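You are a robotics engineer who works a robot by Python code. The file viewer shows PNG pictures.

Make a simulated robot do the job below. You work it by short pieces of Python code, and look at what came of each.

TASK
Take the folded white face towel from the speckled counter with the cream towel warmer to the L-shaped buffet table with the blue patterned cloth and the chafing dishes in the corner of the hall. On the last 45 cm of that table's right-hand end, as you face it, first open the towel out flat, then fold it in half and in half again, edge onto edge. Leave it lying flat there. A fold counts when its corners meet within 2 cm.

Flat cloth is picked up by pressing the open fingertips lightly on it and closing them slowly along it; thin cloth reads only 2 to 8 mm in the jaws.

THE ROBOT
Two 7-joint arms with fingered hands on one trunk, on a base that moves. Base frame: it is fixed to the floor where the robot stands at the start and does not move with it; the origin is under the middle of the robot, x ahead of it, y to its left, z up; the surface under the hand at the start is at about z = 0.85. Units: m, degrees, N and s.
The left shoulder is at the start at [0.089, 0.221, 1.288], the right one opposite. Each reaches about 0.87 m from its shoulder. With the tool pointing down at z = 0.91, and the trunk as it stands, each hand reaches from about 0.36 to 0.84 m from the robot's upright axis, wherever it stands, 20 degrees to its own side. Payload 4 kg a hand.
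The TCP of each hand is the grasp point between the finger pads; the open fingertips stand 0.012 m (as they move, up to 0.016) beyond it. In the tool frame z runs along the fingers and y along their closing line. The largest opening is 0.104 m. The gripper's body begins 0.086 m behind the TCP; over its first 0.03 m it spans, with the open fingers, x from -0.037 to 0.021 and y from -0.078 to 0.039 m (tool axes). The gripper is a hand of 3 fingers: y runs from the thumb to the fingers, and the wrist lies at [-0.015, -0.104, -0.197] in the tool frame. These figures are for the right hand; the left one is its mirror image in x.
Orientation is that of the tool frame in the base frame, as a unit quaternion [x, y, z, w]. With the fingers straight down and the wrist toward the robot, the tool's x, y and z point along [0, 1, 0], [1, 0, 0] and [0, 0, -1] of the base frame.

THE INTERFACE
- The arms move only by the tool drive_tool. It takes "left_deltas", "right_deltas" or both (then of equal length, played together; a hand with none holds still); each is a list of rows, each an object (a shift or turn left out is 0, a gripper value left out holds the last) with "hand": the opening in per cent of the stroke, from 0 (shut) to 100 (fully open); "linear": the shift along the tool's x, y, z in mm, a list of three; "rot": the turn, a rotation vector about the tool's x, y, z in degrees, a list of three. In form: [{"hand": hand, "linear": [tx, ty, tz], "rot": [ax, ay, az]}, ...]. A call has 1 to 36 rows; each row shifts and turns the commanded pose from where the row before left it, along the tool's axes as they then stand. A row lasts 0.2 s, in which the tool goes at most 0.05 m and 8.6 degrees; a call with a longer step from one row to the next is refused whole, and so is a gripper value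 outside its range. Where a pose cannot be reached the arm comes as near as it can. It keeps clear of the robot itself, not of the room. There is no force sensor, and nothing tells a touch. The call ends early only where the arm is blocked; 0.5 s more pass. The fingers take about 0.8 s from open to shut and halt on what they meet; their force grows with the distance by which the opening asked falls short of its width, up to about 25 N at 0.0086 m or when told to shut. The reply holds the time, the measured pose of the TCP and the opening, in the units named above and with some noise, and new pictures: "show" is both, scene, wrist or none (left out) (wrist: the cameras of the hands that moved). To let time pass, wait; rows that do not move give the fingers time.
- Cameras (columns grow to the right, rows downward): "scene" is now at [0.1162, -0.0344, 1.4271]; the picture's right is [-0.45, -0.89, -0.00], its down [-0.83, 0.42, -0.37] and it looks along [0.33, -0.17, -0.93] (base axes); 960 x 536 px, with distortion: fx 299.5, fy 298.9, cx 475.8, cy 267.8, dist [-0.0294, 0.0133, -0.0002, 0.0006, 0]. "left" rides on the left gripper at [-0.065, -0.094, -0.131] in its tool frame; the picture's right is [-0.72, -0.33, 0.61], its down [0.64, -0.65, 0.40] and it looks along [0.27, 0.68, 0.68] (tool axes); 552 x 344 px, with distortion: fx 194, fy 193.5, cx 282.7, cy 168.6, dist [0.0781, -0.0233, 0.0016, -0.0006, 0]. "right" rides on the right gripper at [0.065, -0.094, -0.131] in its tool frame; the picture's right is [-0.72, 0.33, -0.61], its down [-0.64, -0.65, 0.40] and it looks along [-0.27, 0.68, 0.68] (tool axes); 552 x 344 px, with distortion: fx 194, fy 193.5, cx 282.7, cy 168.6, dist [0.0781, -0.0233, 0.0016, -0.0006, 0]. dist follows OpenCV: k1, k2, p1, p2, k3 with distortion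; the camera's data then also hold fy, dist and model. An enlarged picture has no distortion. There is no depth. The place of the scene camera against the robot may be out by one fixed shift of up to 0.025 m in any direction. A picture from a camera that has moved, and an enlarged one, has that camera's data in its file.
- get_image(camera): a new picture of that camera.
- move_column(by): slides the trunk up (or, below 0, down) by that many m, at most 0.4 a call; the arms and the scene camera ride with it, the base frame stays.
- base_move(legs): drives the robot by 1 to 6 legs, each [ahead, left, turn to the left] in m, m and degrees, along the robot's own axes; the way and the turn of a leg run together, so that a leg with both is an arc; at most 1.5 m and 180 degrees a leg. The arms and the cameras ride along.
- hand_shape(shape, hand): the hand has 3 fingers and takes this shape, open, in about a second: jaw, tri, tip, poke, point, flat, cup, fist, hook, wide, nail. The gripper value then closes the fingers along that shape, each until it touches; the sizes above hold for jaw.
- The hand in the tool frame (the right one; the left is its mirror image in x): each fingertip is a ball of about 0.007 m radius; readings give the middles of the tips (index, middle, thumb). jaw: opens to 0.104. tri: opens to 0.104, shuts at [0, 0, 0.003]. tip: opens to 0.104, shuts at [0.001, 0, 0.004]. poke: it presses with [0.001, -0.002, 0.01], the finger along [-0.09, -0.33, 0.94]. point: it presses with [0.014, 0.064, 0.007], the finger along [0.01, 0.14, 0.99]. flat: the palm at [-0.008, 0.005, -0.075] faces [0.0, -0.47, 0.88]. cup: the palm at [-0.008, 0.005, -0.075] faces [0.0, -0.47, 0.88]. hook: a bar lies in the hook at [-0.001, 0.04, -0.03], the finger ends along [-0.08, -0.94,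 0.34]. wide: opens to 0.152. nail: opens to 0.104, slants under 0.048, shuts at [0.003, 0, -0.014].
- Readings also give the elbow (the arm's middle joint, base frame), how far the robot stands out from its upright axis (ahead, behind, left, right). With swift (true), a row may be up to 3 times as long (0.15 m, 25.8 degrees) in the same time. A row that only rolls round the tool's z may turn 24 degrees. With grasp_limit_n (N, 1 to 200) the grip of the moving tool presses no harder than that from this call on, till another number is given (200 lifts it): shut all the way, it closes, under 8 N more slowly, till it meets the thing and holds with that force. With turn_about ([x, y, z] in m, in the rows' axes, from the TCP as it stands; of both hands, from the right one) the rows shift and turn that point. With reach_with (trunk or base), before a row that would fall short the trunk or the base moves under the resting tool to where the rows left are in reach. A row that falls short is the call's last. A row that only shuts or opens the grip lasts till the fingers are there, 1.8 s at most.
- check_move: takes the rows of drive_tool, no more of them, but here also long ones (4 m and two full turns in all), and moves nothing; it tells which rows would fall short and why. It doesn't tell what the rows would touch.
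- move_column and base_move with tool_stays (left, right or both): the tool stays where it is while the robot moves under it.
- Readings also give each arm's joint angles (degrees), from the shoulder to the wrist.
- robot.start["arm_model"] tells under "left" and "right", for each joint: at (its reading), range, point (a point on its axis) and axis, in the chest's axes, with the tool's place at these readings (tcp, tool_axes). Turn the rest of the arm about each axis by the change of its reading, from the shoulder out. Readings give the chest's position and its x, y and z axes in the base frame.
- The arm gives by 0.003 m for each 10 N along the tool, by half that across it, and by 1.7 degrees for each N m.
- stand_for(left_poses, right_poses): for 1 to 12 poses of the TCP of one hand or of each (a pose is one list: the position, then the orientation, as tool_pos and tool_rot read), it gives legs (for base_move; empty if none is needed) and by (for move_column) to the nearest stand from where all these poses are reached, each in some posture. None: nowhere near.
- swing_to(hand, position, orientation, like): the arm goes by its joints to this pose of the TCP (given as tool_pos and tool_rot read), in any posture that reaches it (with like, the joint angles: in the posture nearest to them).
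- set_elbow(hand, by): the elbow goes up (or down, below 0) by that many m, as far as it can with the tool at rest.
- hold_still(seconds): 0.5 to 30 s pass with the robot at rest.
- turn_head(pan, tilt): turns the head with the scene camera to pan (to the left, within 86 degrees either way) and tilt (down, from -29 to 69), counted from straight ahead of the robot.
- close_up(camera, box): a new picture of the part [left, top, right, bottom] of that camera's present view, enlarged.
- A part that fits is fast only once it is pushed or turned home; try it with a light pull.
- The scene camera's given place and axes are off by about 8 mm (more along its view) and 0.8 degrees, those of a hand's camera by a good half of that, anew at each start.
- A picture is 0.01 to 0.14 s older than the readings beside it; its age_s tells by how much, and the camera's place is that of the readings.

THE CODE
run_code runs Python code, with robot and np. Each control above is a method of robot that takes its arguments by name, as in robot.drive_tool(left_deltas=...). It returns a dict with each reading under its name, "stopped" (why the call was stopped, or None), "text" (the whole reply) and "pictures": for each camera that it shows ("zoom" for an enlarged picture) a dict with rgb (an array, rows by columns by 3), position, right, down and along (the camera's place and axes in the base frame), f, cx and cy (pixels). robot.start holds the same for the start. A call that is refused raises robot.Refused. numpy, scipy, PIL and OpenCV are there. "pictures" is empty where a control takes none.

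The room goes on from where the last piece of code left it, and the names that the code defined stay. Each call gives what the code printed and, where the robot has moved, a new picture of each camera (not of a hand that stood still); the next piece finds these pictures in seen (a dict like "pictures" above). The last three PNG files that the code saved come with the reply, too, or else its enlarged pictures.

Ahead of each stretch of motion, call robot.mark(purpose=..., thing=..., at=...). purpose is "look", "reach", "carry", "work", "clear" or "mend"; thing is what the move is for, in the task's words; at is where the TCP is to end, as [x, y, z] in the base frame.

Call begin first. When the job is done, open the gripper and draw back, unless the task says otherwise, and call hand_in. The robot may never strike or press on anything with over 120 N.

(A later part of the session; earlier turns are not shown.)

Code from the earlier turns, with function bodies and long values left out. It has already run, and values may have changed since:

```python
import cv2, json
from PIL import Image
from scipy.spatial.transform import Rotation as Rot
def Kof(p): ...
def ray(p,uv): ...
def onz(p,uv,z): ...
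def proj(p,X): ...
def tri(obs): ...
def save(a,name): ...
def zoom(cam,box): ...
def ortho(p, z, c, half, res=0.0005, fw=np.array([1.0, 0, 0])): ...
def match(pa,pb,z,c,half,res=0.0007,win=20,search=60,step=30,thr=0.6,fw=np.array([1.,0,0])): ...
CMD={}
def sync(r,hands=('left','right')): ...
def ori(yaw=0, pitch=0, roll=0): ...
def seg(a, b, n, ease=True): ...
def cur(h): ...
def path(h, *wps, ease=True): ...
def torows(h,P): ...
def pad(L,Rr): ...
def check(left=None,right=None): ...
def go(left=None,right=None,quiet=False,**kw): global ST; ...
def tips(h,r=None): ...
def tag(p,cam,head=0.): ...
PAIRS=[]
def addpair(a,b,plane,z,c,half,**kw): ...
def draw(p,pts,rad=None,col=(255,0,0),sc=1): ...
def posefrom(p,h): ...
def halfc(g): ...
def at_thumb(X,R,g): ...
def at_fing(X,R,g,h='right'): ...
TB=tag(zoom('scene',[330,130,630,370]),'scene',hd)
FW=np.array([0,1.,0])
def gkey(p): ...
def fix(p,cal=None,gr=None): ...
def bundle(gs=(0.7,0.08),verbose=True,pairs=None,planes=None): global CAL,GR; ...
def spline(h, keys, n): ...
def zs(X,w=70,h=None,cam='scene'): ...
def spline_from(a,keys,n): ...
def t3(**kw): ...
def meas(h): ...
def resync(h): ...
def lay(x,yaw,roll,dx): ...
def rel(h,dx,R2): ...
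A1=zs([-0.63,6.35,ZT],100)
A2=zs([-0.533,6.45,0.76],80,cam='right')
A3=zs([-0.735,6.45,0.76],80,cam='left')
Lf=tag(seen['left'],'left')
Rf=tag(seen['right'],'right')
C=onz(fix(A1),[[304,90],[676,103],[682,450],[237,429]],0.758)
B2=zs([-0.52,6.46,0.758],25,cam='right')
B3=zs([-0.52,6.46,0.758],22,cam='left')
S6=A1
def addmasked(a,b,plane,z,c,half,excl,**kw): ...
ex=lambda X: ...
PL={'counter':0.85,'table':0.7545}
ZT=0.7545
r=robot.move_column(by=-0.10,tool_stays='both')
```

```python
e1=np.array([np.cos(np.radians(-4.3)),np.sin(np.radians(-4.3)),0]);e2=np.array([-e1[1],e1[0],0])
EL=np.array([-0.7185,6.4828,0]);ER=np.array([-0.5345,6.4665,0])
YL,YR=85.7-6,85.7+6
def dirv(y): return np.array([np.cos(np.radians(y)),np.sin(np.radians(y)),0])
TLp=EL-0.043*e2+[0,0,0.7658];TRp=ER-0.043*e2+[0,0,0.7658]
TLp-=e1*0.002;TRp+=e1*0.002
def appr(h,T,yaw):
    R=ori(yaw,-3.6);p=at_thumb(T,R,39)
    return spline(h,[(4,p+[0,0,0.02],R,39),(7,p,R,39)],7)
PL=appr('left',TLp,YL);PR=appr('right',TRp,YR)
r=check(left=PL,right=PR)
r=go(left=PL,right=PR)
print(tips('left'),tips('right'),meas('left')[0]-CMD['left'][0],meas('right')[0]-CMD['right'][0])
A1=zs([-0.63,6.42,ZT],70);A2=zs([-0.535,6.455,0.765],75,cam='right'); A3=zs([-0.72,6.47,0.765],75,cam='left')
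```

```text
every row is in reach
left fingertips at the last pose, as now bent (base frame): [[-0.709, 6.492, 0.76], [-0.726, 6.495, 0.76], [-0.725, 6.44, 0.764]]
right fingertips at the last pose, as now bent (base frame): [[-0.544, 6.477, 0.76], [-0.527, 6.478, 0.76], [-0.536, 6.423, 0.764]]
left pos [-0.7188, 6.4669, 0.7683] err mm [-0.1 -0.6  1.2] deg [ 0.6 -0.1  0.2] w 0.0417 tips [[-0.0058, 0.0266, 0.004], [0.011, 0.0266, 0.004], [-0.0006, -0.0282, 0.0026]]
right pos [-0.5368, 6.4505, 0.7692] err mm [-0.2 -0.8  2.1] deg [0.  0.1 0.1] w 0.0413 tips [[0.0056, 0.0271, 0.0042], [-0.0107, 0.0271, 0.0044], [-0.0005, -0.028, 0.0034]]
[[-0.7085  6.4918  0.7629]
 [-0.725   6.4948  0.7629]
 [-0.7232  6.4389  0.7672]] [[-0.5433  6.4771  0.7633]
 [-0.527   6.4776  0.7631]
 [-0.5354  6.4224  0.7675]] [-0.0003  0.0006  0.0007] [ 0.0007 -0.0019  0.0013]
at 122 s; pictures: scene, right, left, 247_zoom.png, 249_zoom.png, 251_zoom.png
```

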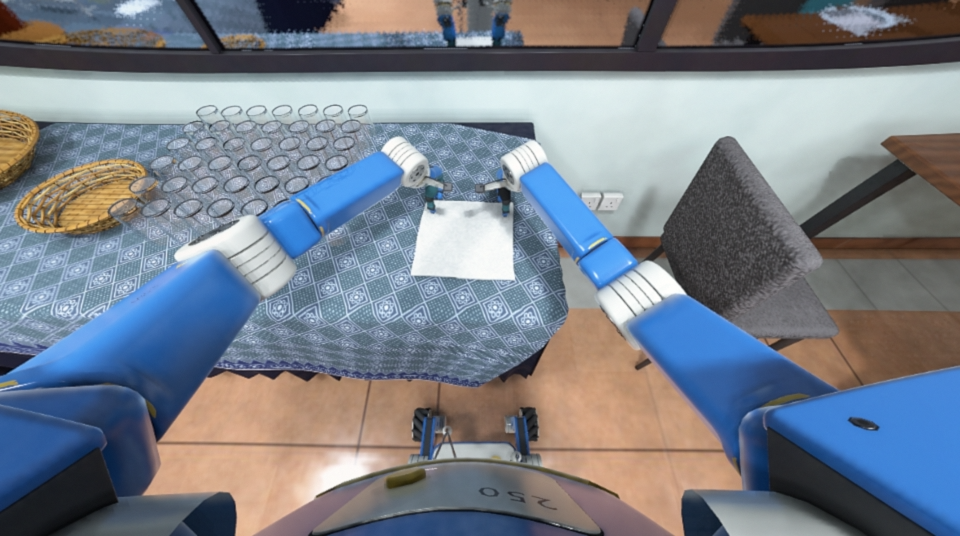

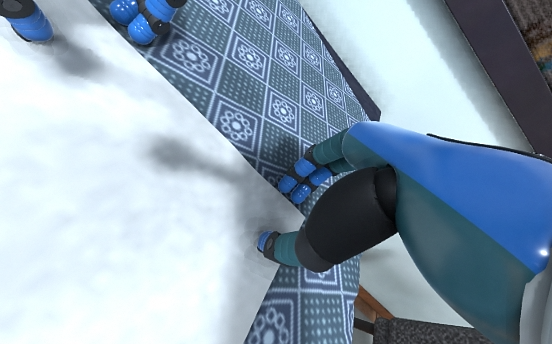

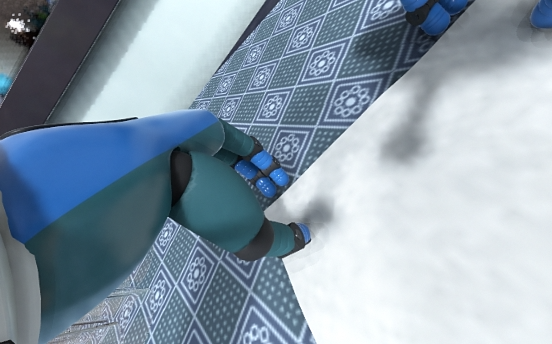

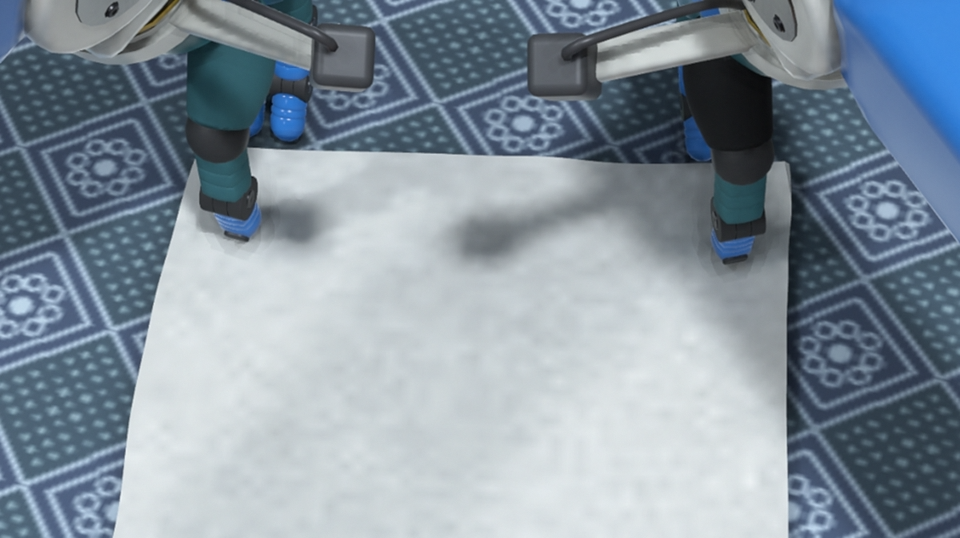

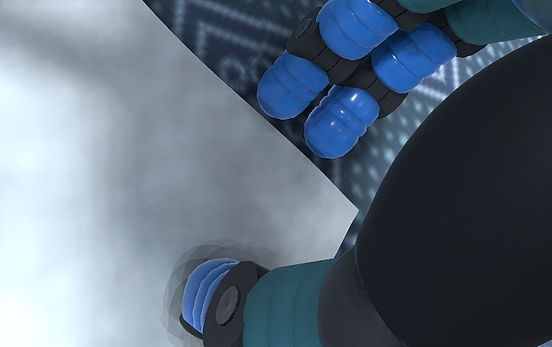

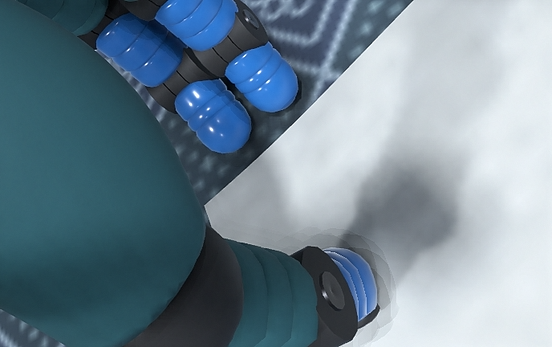

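```python
def closeT(T,yaw,gs,p0=-3.6,p1=-7.5,dz0=-0.001,dz1=-0.002):
    P=[]
    for g in gs:
        t=(gs[0]-g)/(gs[0]-gs[-1]);R=ori(yaw,p0+(p1-p0)*t)
        P.append((at_thumb(T+[0,0,dz0+(dz1-dz0)*t],R,g),R,g))
    return P
gs=[39,35,31,27,23,19,15]
r=go(left=closeT(TLp,YL,gs),right=closeT(TRp,YR,gs),grasp_limit_n=8)
print(tips('left'),tips('right'))
A1=zs([-0.63,6.42,ZT],70);A2=zs([-0.535,6.44,0.77],75,cam='right'); A3=zs([-0.72,6.455,0.77],75,cam='left')
```

```text
left pos [-0.7218, 6.4556, 0.7661] err mm [-0.9  0.2  1.3] deg [ 0.7 -0.2  0.2] w 0.0202 tips [[-0.0063, 0.0115, 0.0017], [0.0109, 0.0153, 0.0017], [-0.0006, -0.01, 0.0004]]
right pos [-0.5369, 6.4387, 0.7666] err mm [-0.7 -0.3  1.8] deg [0.4 0.2 0.2] w 0.0158 tips [[0.0061, 0.0104, 0.0026], [-0.0111, 0.0134, 0.0026], [0.0012, -0.0078, 0.0008]]
[[-0.7136  6.4655  0.7631]
 [-0.7299  6.4723  0.7626]
 [-0.723   6.4457  0.7669]] [[-0.5434  6.4485  0.7628]
 [-0.5263  6.452   0.7623]
 [-0.5378  6.4308  0.7668]]
at 124 s; pictures: scene, right, left, 255_zoom.png, 257_zoom.png, 259_zoom.png
```

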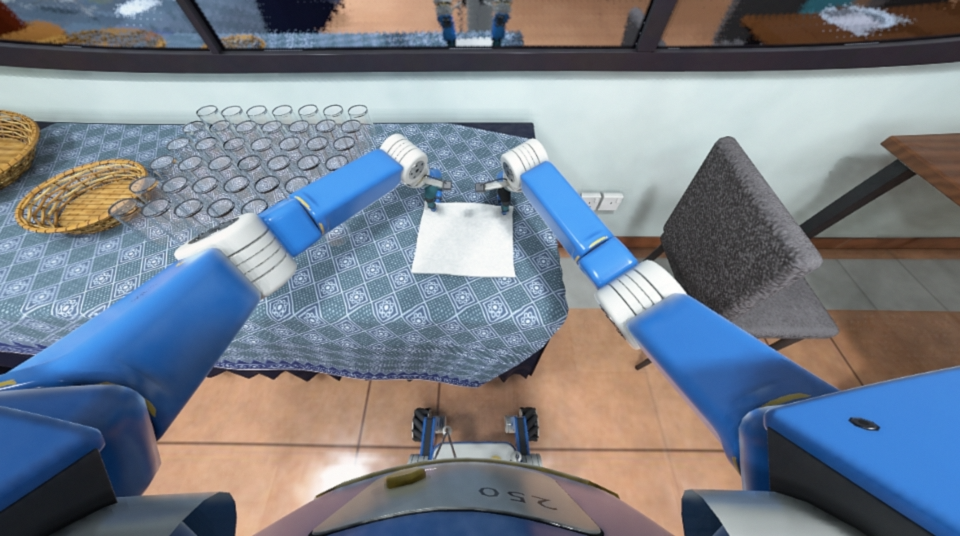

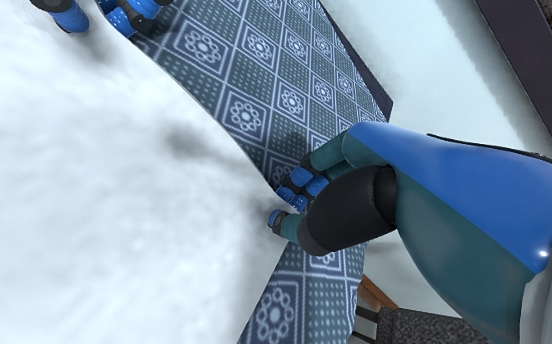

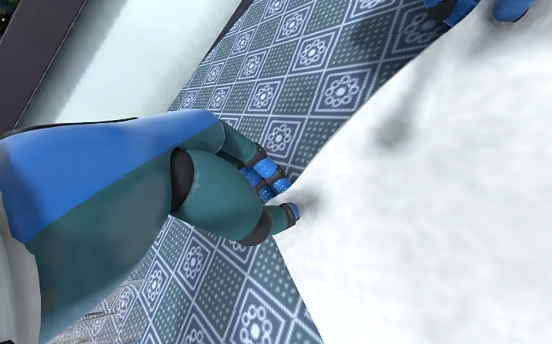

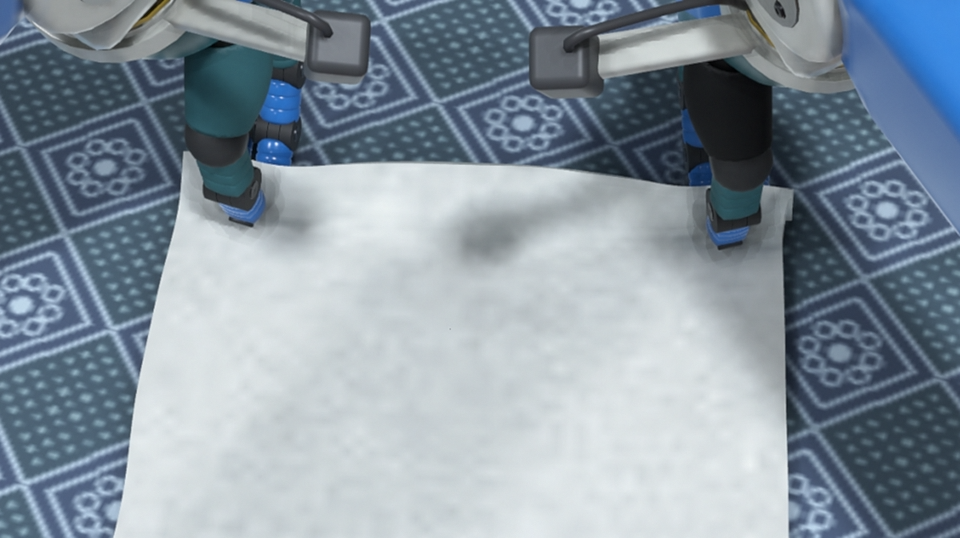

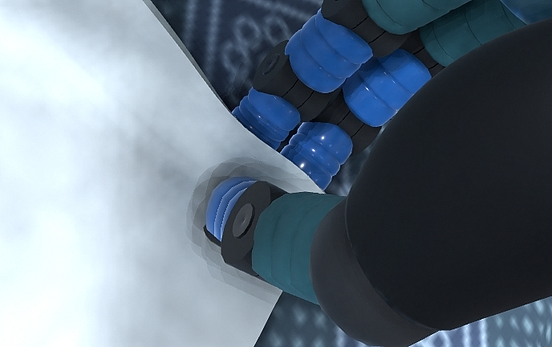

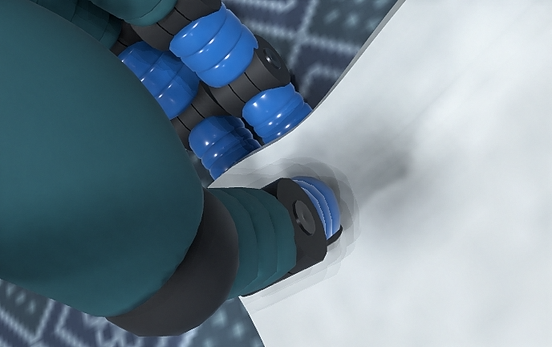

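```python
robot.mark(purpose='work',thing='white face towel: first fold, far edge onto near edge',at=[-0.545,6.275,0.782])
def shutlift(h,yaw):
    p,R,g=cur(h)
    P=[(p+[0,0,0.0005],R,10),(p+[0,0,0.001],R,5),(p+[0,0,0.002],R,0),(p+[0,0,0.003],R,0)]
    return P+spline_from(P[-1],[(5,p-0.006*e2+[0,0,0.032],ori(yaw,-4),0)],5)
r=go(left=shutlift('left',YL),right=shutlift('right',YR))
print(tips('left'),tips('right'))
A1=zs([-0.63,6.36,ZT],95);A2=zs([-0.535,6.44,0.80],75,cam='right'); A3=zs([-0.72,6.455,0.80],75,cam='left')
B2=zs([-0.72,6.455,0.80],45,cam='right'); B3=zs([-0.535,6.44,0.80],45,cam='left')
save(A1['rgb'],'a.png');save(np.vstack([np.hstack([A3['rgb'],A2['rgb']]),np.hstack([B2['rgb'],B3['rgb']])]),'b.png')
```

```text
left pos [-0.7221, 6.4488, 0.7953] err mm [-0.7 -0.6 -1.5] deg [-0.1  0.1  0.2] w 0.0101 tips [[-0.0058, 0.0099, 0.0036], [0.0108, 0.0104, 0.0032], [-0.0013, -0.0084, 0.0005]]
right pos [-0.5367, 6.4331, 0.7956] err mm [-0.1  0.1 -1.2] deg [-0.1 -0.   0.3] w 0.0097 tips [[0.0055, 0.0092, 0.0029], [-0.0113, 0.0102, 0.0032], [0.0012, -0.0078, 0.0008]]
[[-0.7147  6.4572  0.791 ]
 [-0.731   6.4607  0.7914]
 [-0.7223  6.4403  0.7954]] [[-0.5425  6.4419  0.792 ]
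 [-0.5257  6.4434  0.7917]
 [-0.5376  6.4252  0.7954]]
at 127 s; pictures: scene, right, left, a.png, b.png
```

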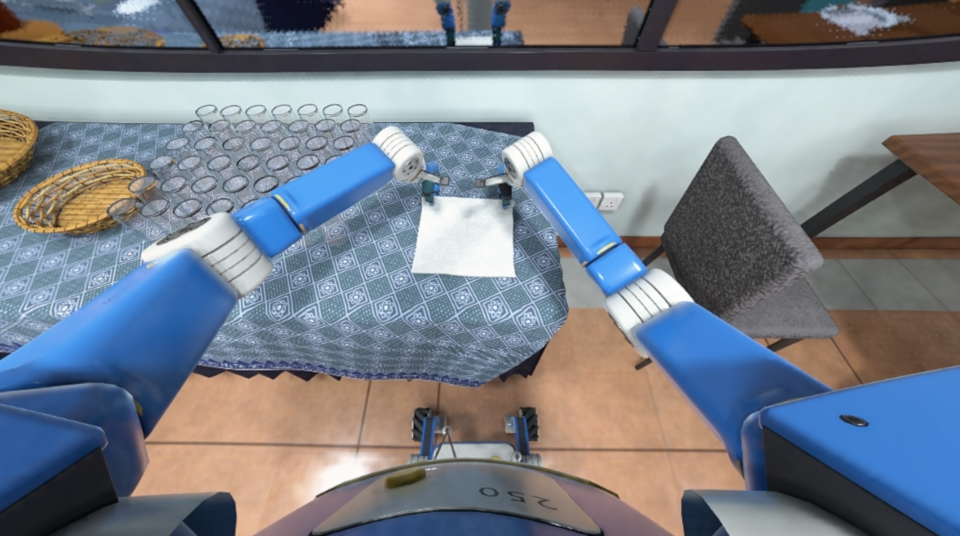

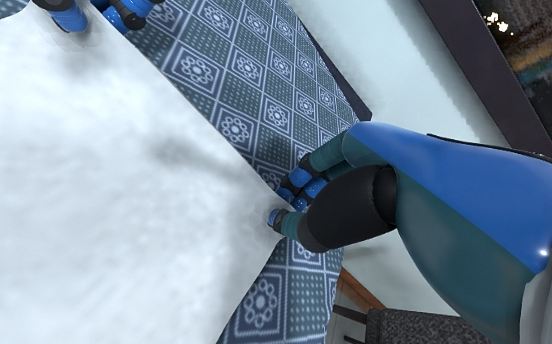

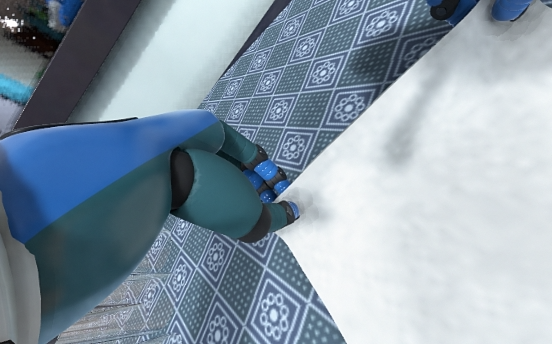

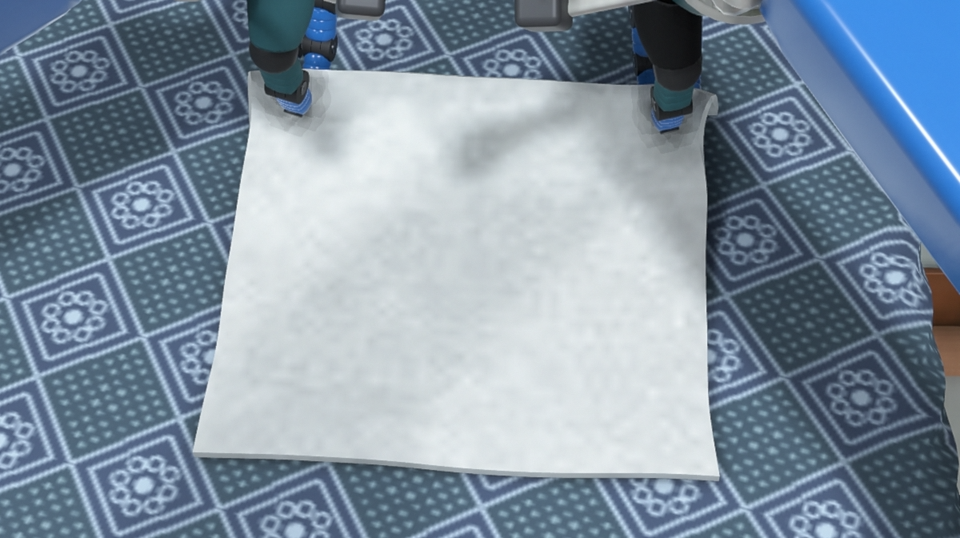

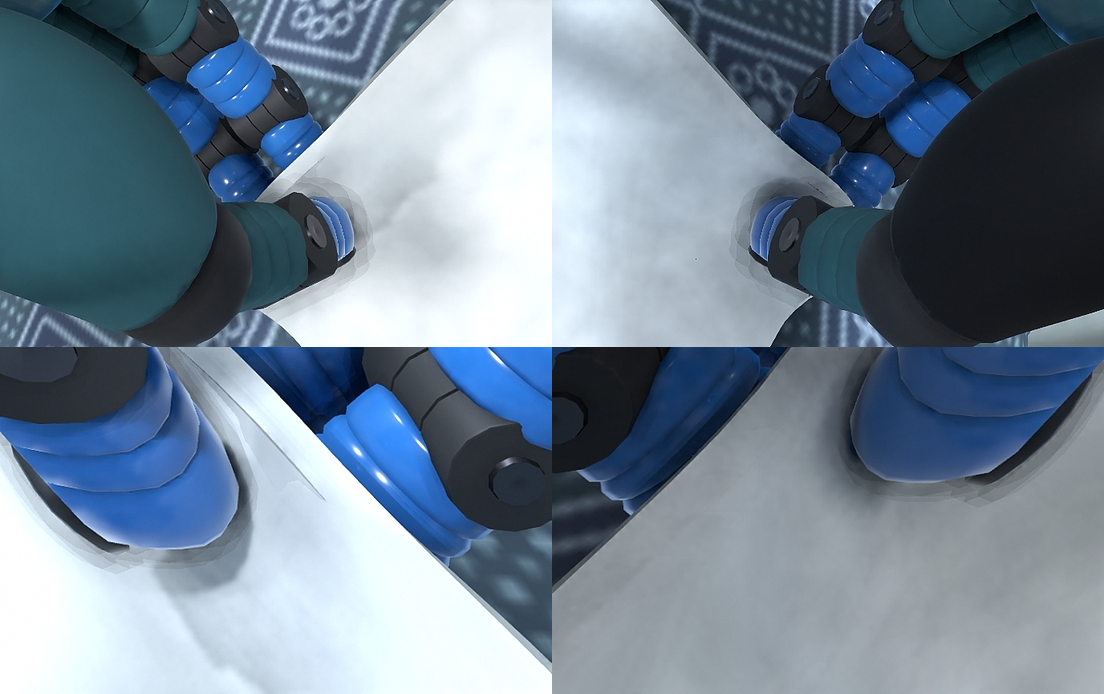

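```python
S7=A1
addmasked(S7,TB,'table',0.7545,[-0.64,6.33],(0.2,0.22),ex,step=18,search=20,fw=FW,win=20,thr=0.75)
PL={'counter':0.85,'table':0.7545}
bundle(verbose=False)
NL0,NR0=onz(fix(S7),[[194,453],[718,476]],0.7595);print(NL0,NR0)
e1=(NR0-NL0);e1[2]=0;e1/=np.linalg.norm(e1);e2=np.array([-e1[1],e1[0],0]);print(np.degrees(np.arctan2(e1[1],e1[0])))
pl,pr=CMD['left'][0],CMD['right'][0]
print('left pinch in towel frame',(pl-NL0)@e1,(pl-NL0)@e2,'right',(pr-NR0)@e1,(pr-NR0)@e2)
print('side edges at pinch',[((X-NL0)@e1).round(4) for X in onz(fix(S7),[[250,100],[703,130]],0.79)])
def arc(h,p1,yaw,n=20,peak=0.078,pitch1=28):
    p0=CMD[h][0];P=[]
    for i in range(1,n+1):
        t=i/n;t=0.6*t+0.4*(0.5-0.5*np.cos(np.pi*t))
        a=np.radians(20+(162-20)*t)
        s_=(np.cos(np.radians(20))-np.cos(a))/(np.cos(np.radians(20))-np.cos(np.radians(162)))
        base=p0*(1-s_)+p1*s_
        b=(np.sin(a)-(np.sin(np.radians(20))*(1-s_)+np.sin(np.radians(162))*s_))/(1-0.325)
        P.append((base+[0,0,b*(ZT+peak+0.008-(p0[2]+p1[2])/2)],ori(yaw,-4+(pitch1+4)*t),0))
    return P
gl=NL0+e1*((pl-NL0)@e1+0.005)+e2*0.042;gl[2]=ZT+0.036
gr=NR0+e1*((pr-NR0)@e1+0.006)+e2*0.050;gr[2]=ZT+0.036
PLa=arc('left',gl,YL);PRa=arc('right',gr,YR)
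print(np.array([q[0] for q in PLa])[::3])
r=check(left=PLa,right=PRa)
```

```text
118 [-0.1817 -0.0339  0.    ]
cost 307.8 {'right': array([-2.94, -3.61,  5.77, -0.06,  0.05, -0.06]), 'left': array([ 1.23,  3.72,  8.27, -0.11,  0.28,  0.19]), 'scene': array([ 6.48, -8.51,  6.96, -0.11, -0.32,  0.39,  7.01,  3.83, 11.25])} {'counter': 0.8495851034042847, 'table': 0.7545789090342446} sd [1.2 1.1]
[-0.7632  6.255   0.7595] [-0.5246  6.2378  0.7595]
-4.120931352649508
left pinch in towel frame 0.02776831070335332 0.19686370674774686 right -0.026015271897877043 0.1938260708952862
side edges at pinch [np.float64(0.0021), np.float64(0.2311)]
[[-0.7215  6.4469  0.8019]
 [-0.722   6.4328  0.8195]
 [-0.7231  6.4066  0.835 ]
 [-0.7245  6.371   0.8404]
 [-0.7259  6.3357  0.8321]
 [-0.7269  6.3101  0.8145]
 [-0.7274  6.2968  0.7958]]
every row is in reach
left fingertips at the last pose, as now bent (base frame): [[-0.721, 6.303, 0.791], [-0.738, 6.306, 0.791], [-0.729, 6.288, 0.784]]
right fingertips at the last pose, as now bent (base frame): [[-0.547, 6.299, 0.791], [-0.53, 6.299, 0.791], [-0.542, 6.282, 0.784]]
at 127 s; pictures: scene
```

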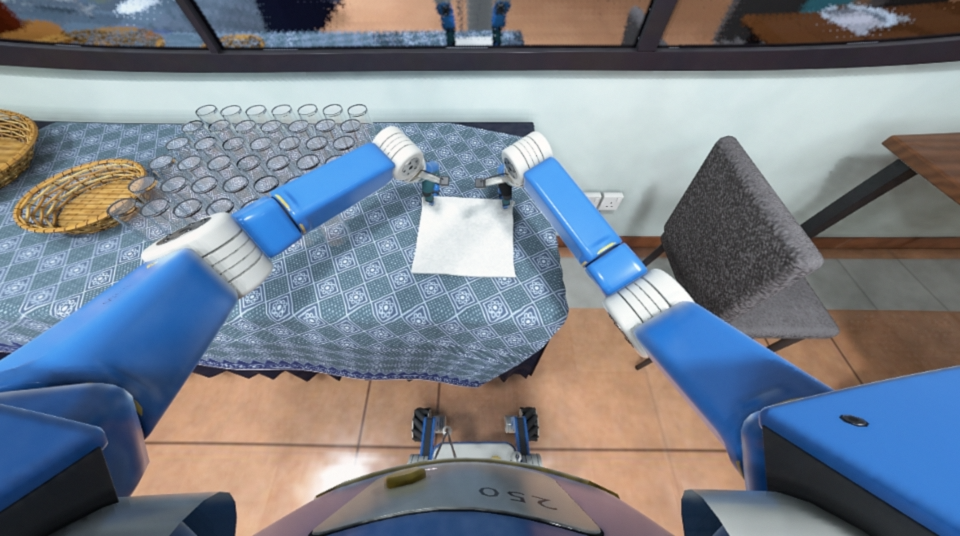

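```python
r=go(left=PLa,right=PRa)
print(tips('left'),tips('right'))
A1=zs([-0.64,6.31,ZT],85);A2=zs([-0.545,6.28,0.775],110,cam='right'); A3=zs([-0.725,6.29,0.775],110,cam='left')
B2=zs([-0.72,6.30,0.78],70,cam='right'); B3=zs([-0.545,6.29,0.78],70,cam='left')
save(A1['rgb'],'a.png');save(np.vstack([np.hstack([A3['rgb'],A2['rgb']]),np.hstack([B2['rgb'],B3['rgb']])]),'b.png')
```

```text
left pos [-0.7274, 6.2937, 0.7888] err mm [ 0.1 -0.8 -1.7] deg [-0.1 -0.1  0.1] w 0.0102 tips [[-0.0059, 0.0107, 0.0027], [0.0108, 0.0104, 0.0032], [-0.0006, -0.0074, 0.0011]]
right pos [-0.5416, 6.2889, 0.788] err mm [-0.6 -0.2 -2.5] deg [0.  0.  0.1] w 0.01 tips [[0.0051, 0.0113, 0.0028], [-0.0113, 0.0102, 0.0032], [0.0017, -0.0073, 0.0013]]
[[-0.7197  6.3032  0.7914]
 [-0.7361  6.3061  0.7908]
 [-0.7279  6.2877  0.7844]] [[-0.547   6.3     0.7908]
 [-0.5306  6.2998  0.79  ]
 [-0.5431  6.283   0.7834]]
at 132 s; pictures: scene, right, left, a.png, b.png
```

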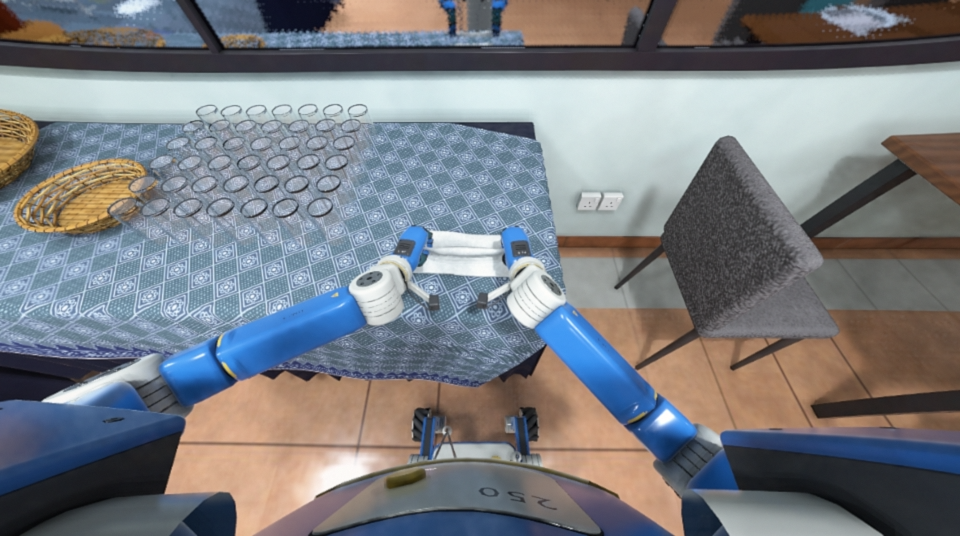

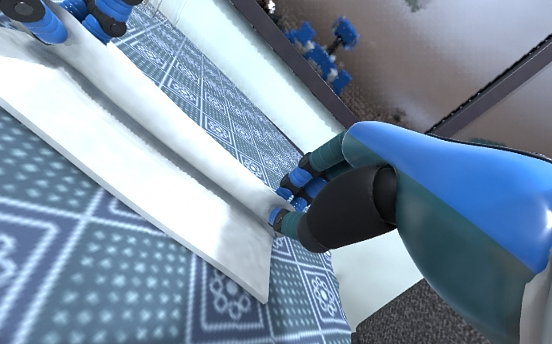

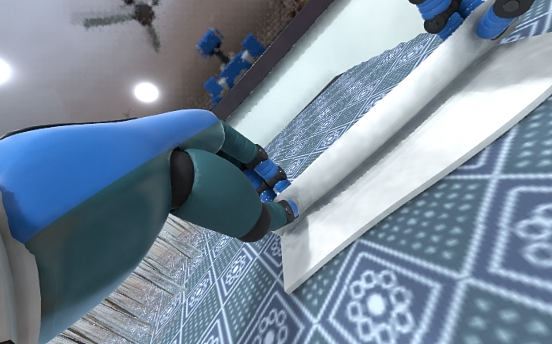

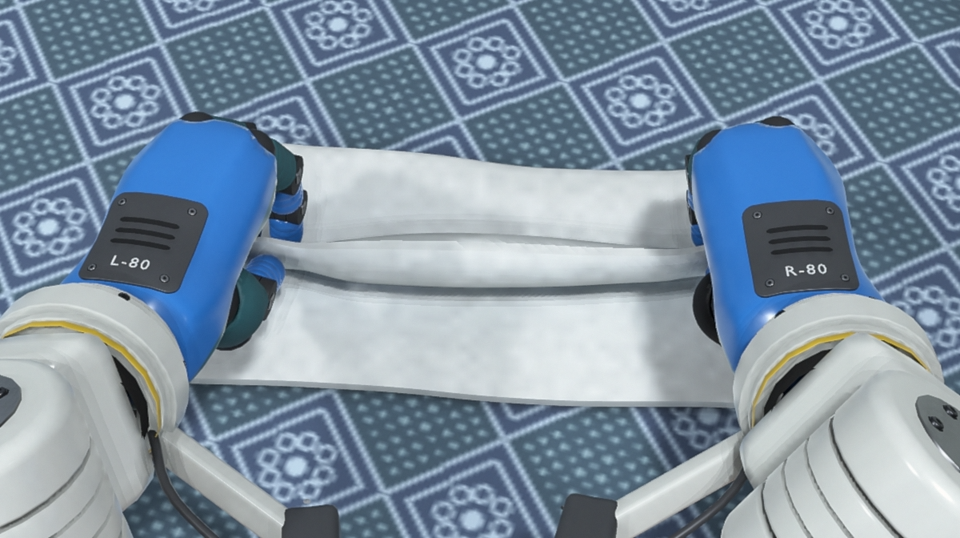

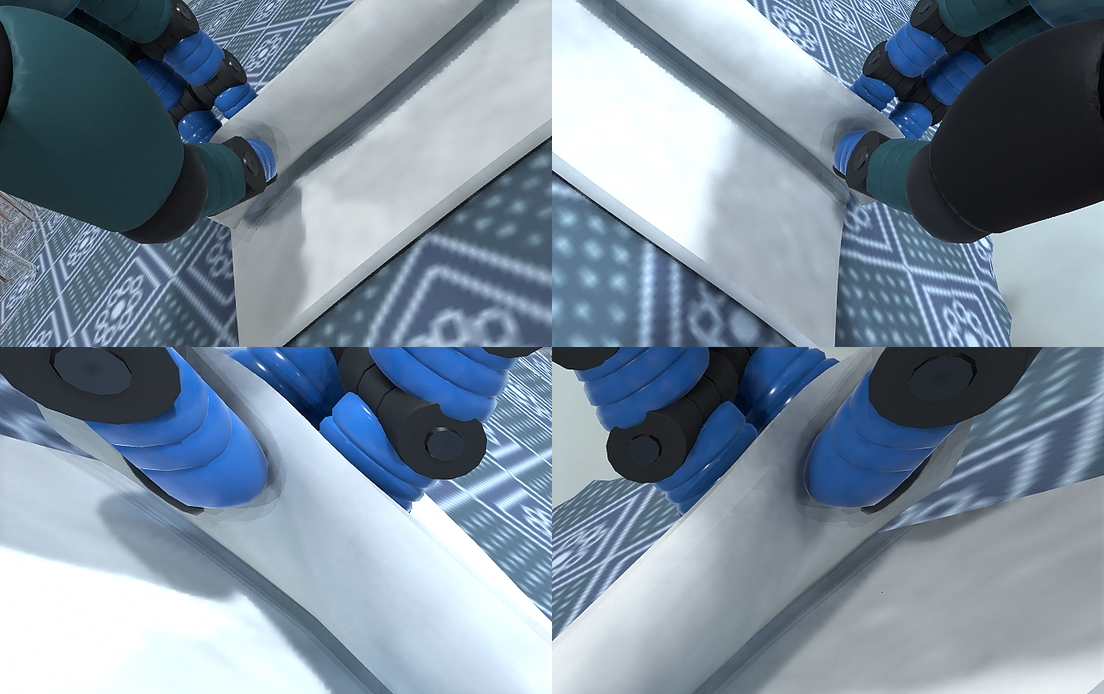

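```python
import os,glob
im=Image.open(glob.glob('/workdir/runs/start0/**/149_zoom.png',recursive=True)[0]);print(im.info)
X=onz(fix(A1),[[320,146],[400,151],[480,161],[560,168],[670,171]],ZT+0.010)
N=onz(fix(A1),[[220,380],[320,383],[400,390],[480,397],[560,401],[700,404]],0.7595)
print(np.c_[(X-NL0)@e1,(X-NL0)@e2]);print(np.c_[(N-NL0)@e1,(N-NL0)@e2])
```

```text
{}
[[0.0419 0.1199]
 [0.0777 0.1188]
 [0.1135 0.115 ]
 [0.1489 0.1128]
 [0.1971 0.1135]]
[[ 0.0153  0.0003]
 [ 0.0564  0.001 ]
 [ 0.0894 -0.0007]
 [ 0.1223 -0.0023]
 [ 0.1548 -0.0025]
 [ 0.2115 -0.0011]]
at 132 s; pictures: none, as the robot has not moved
```

```python
print(sorted(os.listdir('/workdir/runs/start0'))[:12], [f for f in os.listdir('/workdir/runs/start0') if f.startswith('149')])
print(glob.glob('/workdir/runs/start0/**/149*',recursive=True))
```

```text
['.link', '.mark', '.new', '.shown', 'a.png', 'b.png', 'c.png', 'now.json', 'pics', 'printed.txt'] []
['/workdir/runs/start0/pics/149_zoom.json', '/workdir/runs/start0/pics/149_zoom.png']
at 132 s; pictures: none, as the robot has not moved
```

```python
d=json.load(open('/workdir/runs/start0/pics/149_zoom.json'));print(d)
Q={k:(np.array(v) if isinstance(v,list) else v) for k,v in d.items()};tag(Q,'scene')
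print(onz(fix(Q),[[672,141],[600,150],[520,163]],ZT+0.010))
print(onz(fix(Q),[[729,345],[600,361],[520,371]],0.7595),onz(fix(Q),[[703,348],[600,348],[520,348]],0.765))
```

```text
{'position': [-0.628, 5.8829, 1.4407], 'right': [0.9999, -0.0135, -0.0002], 'down': [-0.0115, -0.849, -0.5283], 'along': [0.007, 0.5283, -0.849], 'f': 1583.4, 'cx': 532.4, 'cy': 168.9, 'age_s': 0.043}
[[-0.5412  6.338   0.7645]
 [-0.5784  6.3333  0.7645]
 [-0.6196  6.3263  0.7645]]
[[-0.5206  6.2243  0.7595]
 [-0.5828  6.2172  0.7595]
 [-0.6211  6.2127  0.7595]] [[-0.5339  6.2204  0.765 ]
 [-0.5828  6.2214  0.765 ]
 [-0.6209  6.2222  0.765 ]]
at 132 s; pictures: none, as the robot has not moved
```

```python
r=go(left=spline('left',[(4,CMD['left'][0]-0.015*e2+[0,0,-0.007],ori(YL,30),0)],4),right=spline('right',[(4,CMD['right'][0]-0.007*e2+[0,0,-0.007],ori(YR,30),0)],4))
A1=zs([-0.64,6.31,ZT],85)
def tf(X): X=np.atleast_2d(X);return (np.c_[(X-NL0)@e1,(X-NL0)@e2,X[:,2]-ZT]*1e3).round(1)
def towelmask(p):
    hsv=cv2.cvtColor(p['rgb'],cv2.COLOR_RGB2HSV)
    m=((hsv[...,1]<38)&(hsv[...,2]>120)).astype(np.uint8)
    m=cv2.morphologyEx(m,cv2.MORPH_OPEN,np.ones((9,9),np.uint8))
    return m
def foldline(p,cols):
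    m=towelmask(p);out=[]
    for c in cols:
        idx=np.where(m[:,c])[0];out.append([c,idx[0]-0.5])
    return out
fl=foldline(A1,[320,360,400,440,480,520,560,600,640,670]);print(fl);print(tf(onz(fix(A1),fl,ZT+0.010)))
```

```text
left pos [-0.7301, 6.2796, 0.7811] err mm [-1.5  0.  -2.4] deg [ 0.  -0.3  0.2] w 0.0102 tips [[-0.0059, 0.0107, 0.0027], [0.0108, 0.0104, 0.0032], [-0.0006, -0.0074, 0.0011]]
right pos [-0.5422, 6.2813, 0.7823] err mm [-0.7 -0.8 -1.2] deg [-0.1 -0.2  0.3] w 0.01 tips [[0.0051, 0.0113, 0.0028], [-0.0113, 0.0102, 0.0032], [0.0017, -0.0073, 0.0013]]
[[320, np.float64(153.5)], [360, np.float64(153.5)], [400, np.float64(154.5)], [440, np.float64(154.5)], [480, np.float64(156.5)], [520, np.float64(161.5)], [560, np.float64(163.5)], [600, np.float64(166.5)], [640, np.float64(170.5)], [670, np.float64(170.5)]]
[[ 42.4 116.   10. ]
 [ 60.1 116.9  10. ]
 [ 77.9 117.2  10. ]
 [ 95.6 118.1  10. ]
 [113.4 117.8  10. ]
 [131.2 115.9  10. ]
 [148.9 115.6  10. ]
 [166.5 114.8  10. ]
 [184.1 113.5  10. ]
 [197.3 114.1  10. ]]
at 133 s; pictures: scene, right, left, 289_zoom.png
```

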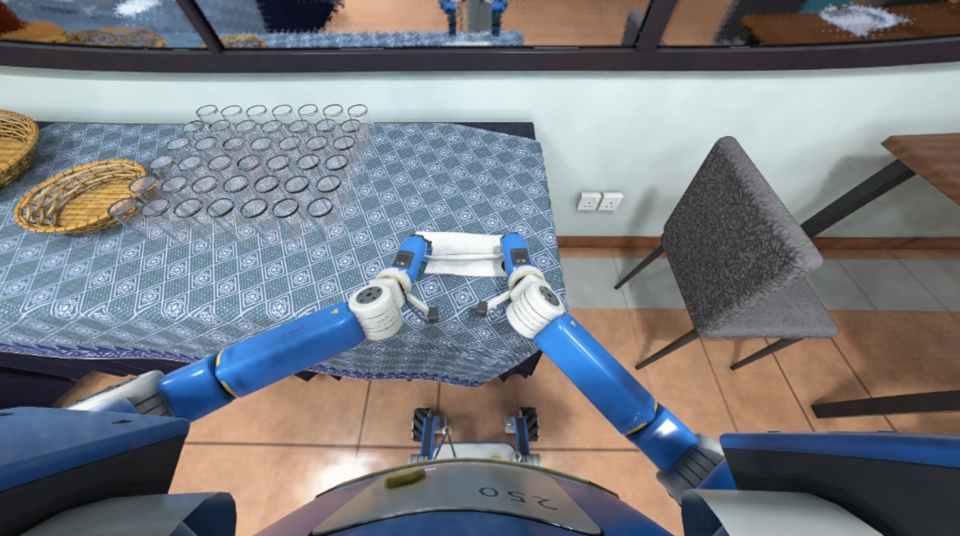

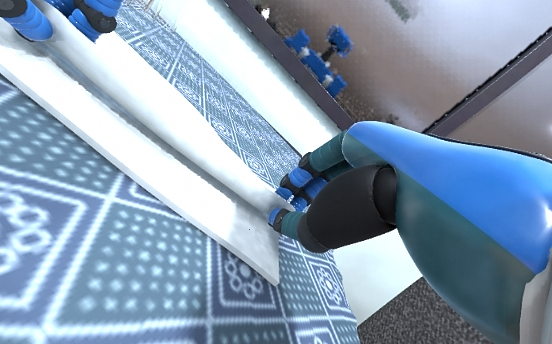

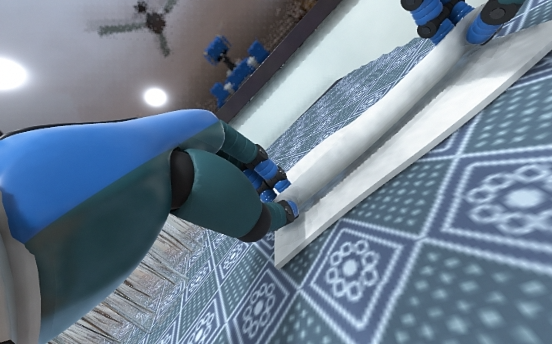

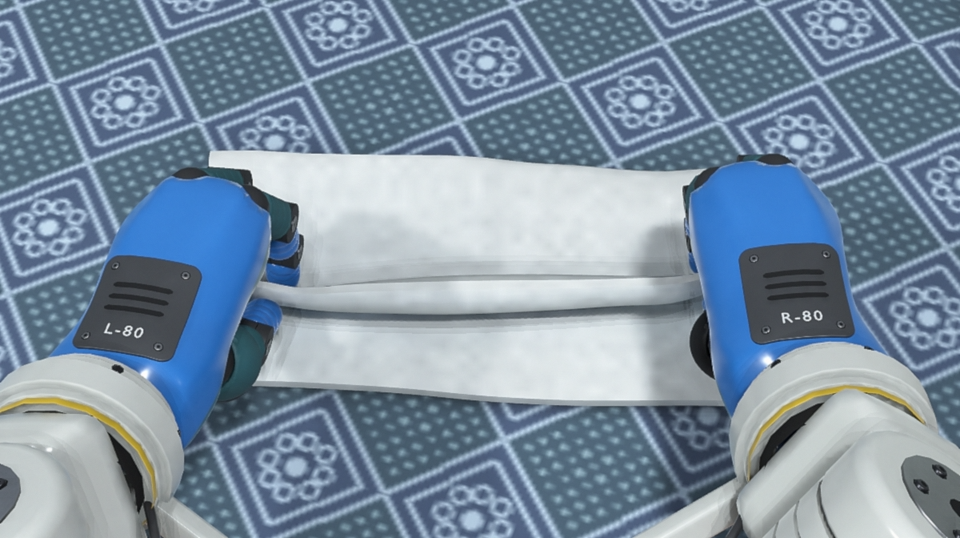

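```python
robot.mark(purpose='clear',thing='white face towel',at=[-0.545,6.225,0.85])
def rel2(h,yaw,dx):
    p,R,g=cur(h);th=p+R.apply([0,-0.0085,0.001])
    P=[]
    for gg,b,u in[(14,0.005,0.001),(24,0.012,0.002),(34,0.022,0.004)]:
        P.append((at_thumb(th-b*e2+[0,0,u],R,gg),R,gg))
    q=P[-1][0]
    return P+spline_from(P[-1],[(3,q-0.028*e2+[0,0,0.014],R,38),(6,q-0.045*e2+[dx,0,0.06],ori(yaw,20),38)],6)
r=go(left=rel2('left',YL-8,-0.025),right=rel2('right',YR+8,0.015))
A1=zs([-0.64,6.31,ZT],85);A2=zs([-0.53,6.26,0.76],70,cam='right'); A3=zs([-0.755,6.27,0.76],70,cam='left')
```

```text
left pos [-0.7562, 6.2247, 0.8549] err mm [-0.2 -1.2 -2.6] deg [-0.1 -0.2  0.2] w 0.037 tips [[-0.0058, 0.026, 0.0041], [0.0117, 0.0253, 0.0033], [0.0001, -0.0259, 0.0026]]
right pos [-0.5312, 6.2283, 0.8561] err mm [ 0.5 -0.4 -1.4] deg [-0.1 -0.1  0.2] w 0.0384 tips [[0.0065, 0.0276, 0.0032], [-0.0111, 0.0269, 0.004], [-0.0004, -0.0281, 0.003]]
at 135 s; pictures: scene, right, left, 293_zoom.png, 295_zoom.png, 297_zoom.png
```

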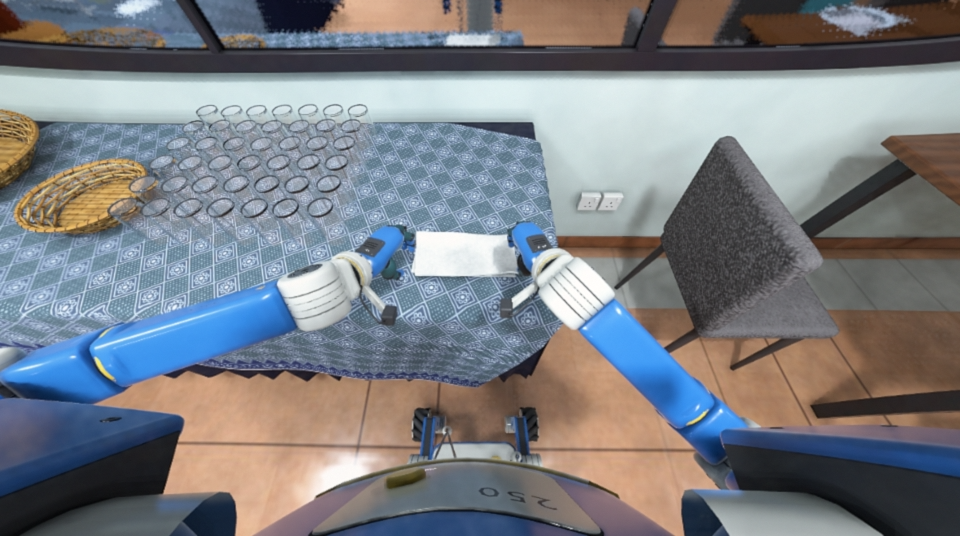

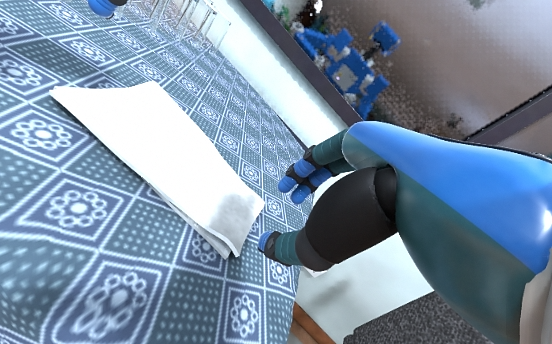

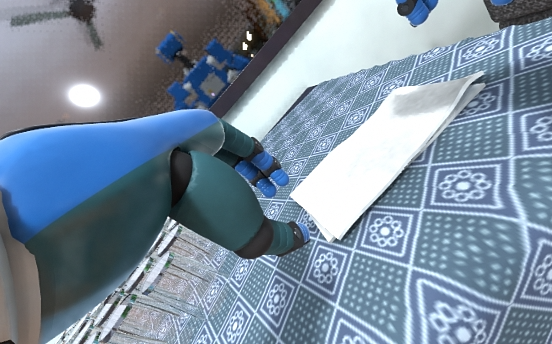

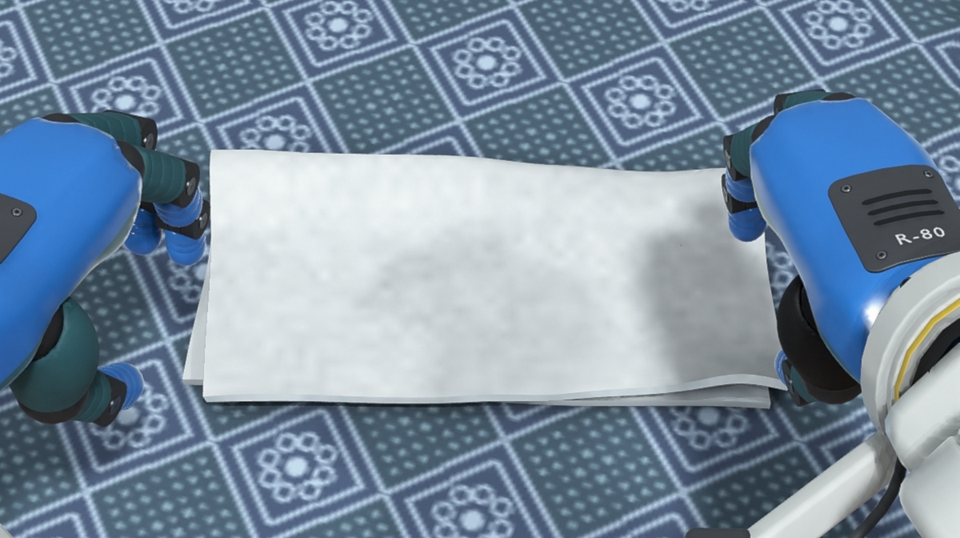

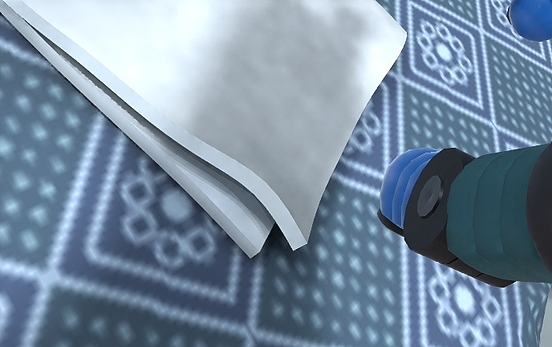

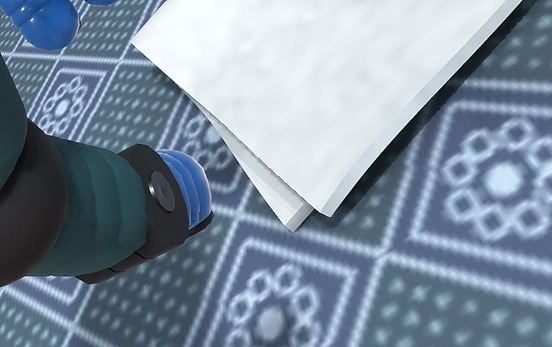

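```python
Lf=tag(seen['left'],'left');Rf=tag(seen['right'],'right')
B3=zs([-0.52,6.24,0.765],28,cam='left');B2=zs([-0.76,6.25,0.765],28,cam='right')
Tl,e=t3(A1=[203,397],A3=[323,206]);print('T_l',tf(Tl),e)
Bl,e=t3(A1=[183,379],A3=[286,223]);print('B_l',tf(Bl),e)
Tr,e=t3(A1=[785,383],A2=[307,243]);print('T_r',tf(Tr),e)
Br,e=t3(A1=[770,404],A2=[258,250]);print('B_r',tf(Br),e)
print('fold left',tf(t3(A1=[211,151],A3=[131,44])[0]))
save(np.hstack([B2['rgb'],B3['rgb']]),'a.png')
```

```text
T_l [[ 13.2 -15.7  18.5]] [0.2 0.2]
B_l [[ 0.8 -2.1  9.1]] [0.1 0.1]
T_r [[244.7  -1.3  23.7]] [1.2 1.2]
B_r [[239.4  -1.8   8.9]] [0.2 0.2]
fold left [[ -2.5 104.4  23.5]]
at 135 s; pictures: a.png
```

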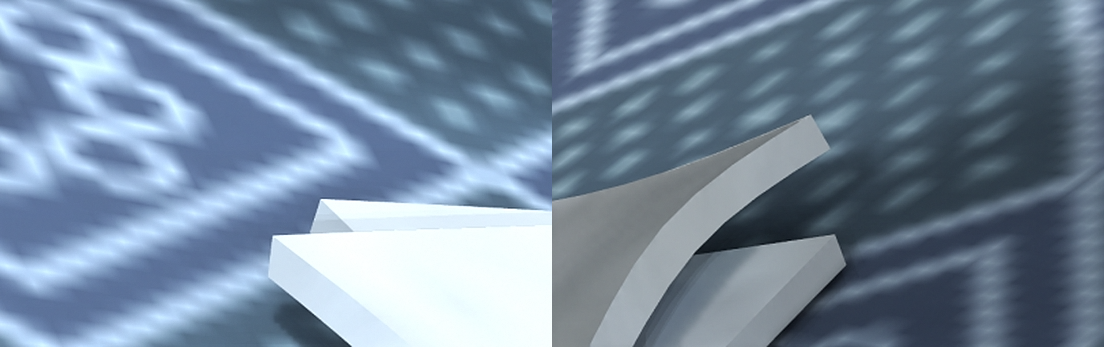

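```python
Tl,e=t3(A1=[203,397],A3=[323,206],B2=[273,236]);print('T_l',tf(Tl),e)
Bl,e=t3(A1=[183,379],A3=[286,223],B2=[321,199]);print('B_l',tf(Bl),e)
Tr,e=t3(A1=[785,383],A2=[307,243],B3=[259,116]);print('T_r',tf(Tr),e)
Br,e=t3(A1=[770,404],A2=[258,250],B3=[284,235]);print('B_r',tf(Br),e)
print(np.linalg.norm(Tl-Bl),np.linalg.norm(Tr-Br))
C2=zs([-0.53,6.25,0.765],40,cam='right');C3=zs([-0.53,6.29,0.765],60,cam='left')
```

```text
T_l [[ 12.  -11.   11.9]] [1.2 0.9 0.5]
B_l [[-0.1  0.9  5.1]] [0.7 0.6 0.3]
T_r [[245.7   3.5  17.6]] [1.3 1.6 0.5]
B_r [[239.8   0.4   6. ]] [0.4 0.4 0.4]
0.018299539625138035 0.013311045258931908
at 135 s; pictures: 304_zoom.png, 306_zoom.png
```

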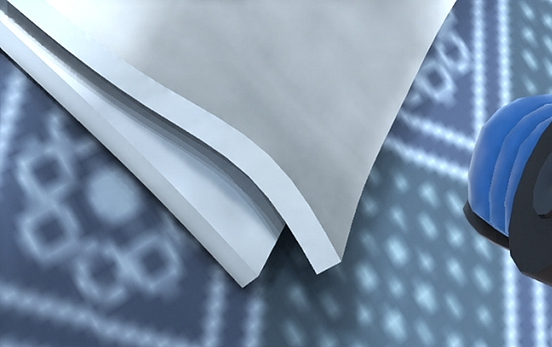

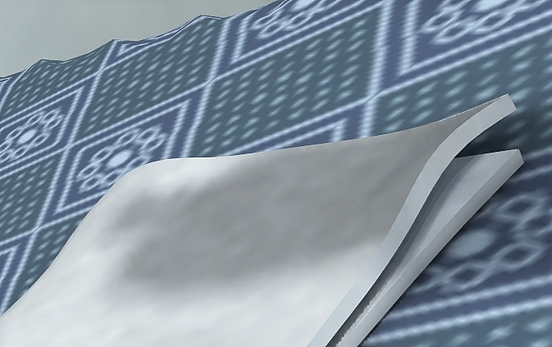

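```python
D1=zs([-0.757,6.25,0.762],14);D3=zs([-0.757,6.25,0.762],24,cam='left')
for n,(p,ut,ub) in dict(A1=(A1,[203,397],[183,379]),A3=(A3,[323,206],[286,223]),B2=(B2,[273,236],[321,199])).items():
    for dz in(0.0055,0.0065):
        print(n,dz,tf(onz(fix(p),ut,0.7598+dz))-tf(onz(fix(p),ub,0.7598)))
```

```text
A1 0.0055 [[ 11.1 -11.2   5.5]]
A1 0.0065 [[ 11.4 -11.8   6.5]]
A3 0.0055 [[ 12.4 -10.4   5.5]]
A3 0.0065 [[ 12.6 -11.3   6.5]]
B2 0.0055 [[ 11.1 -10.9   5.5]]
B2 0.0065 [[ 12.1 -11.7   6.5]]
at 135 s; pictures: 308_zoom.png, 310_zoom.png
```

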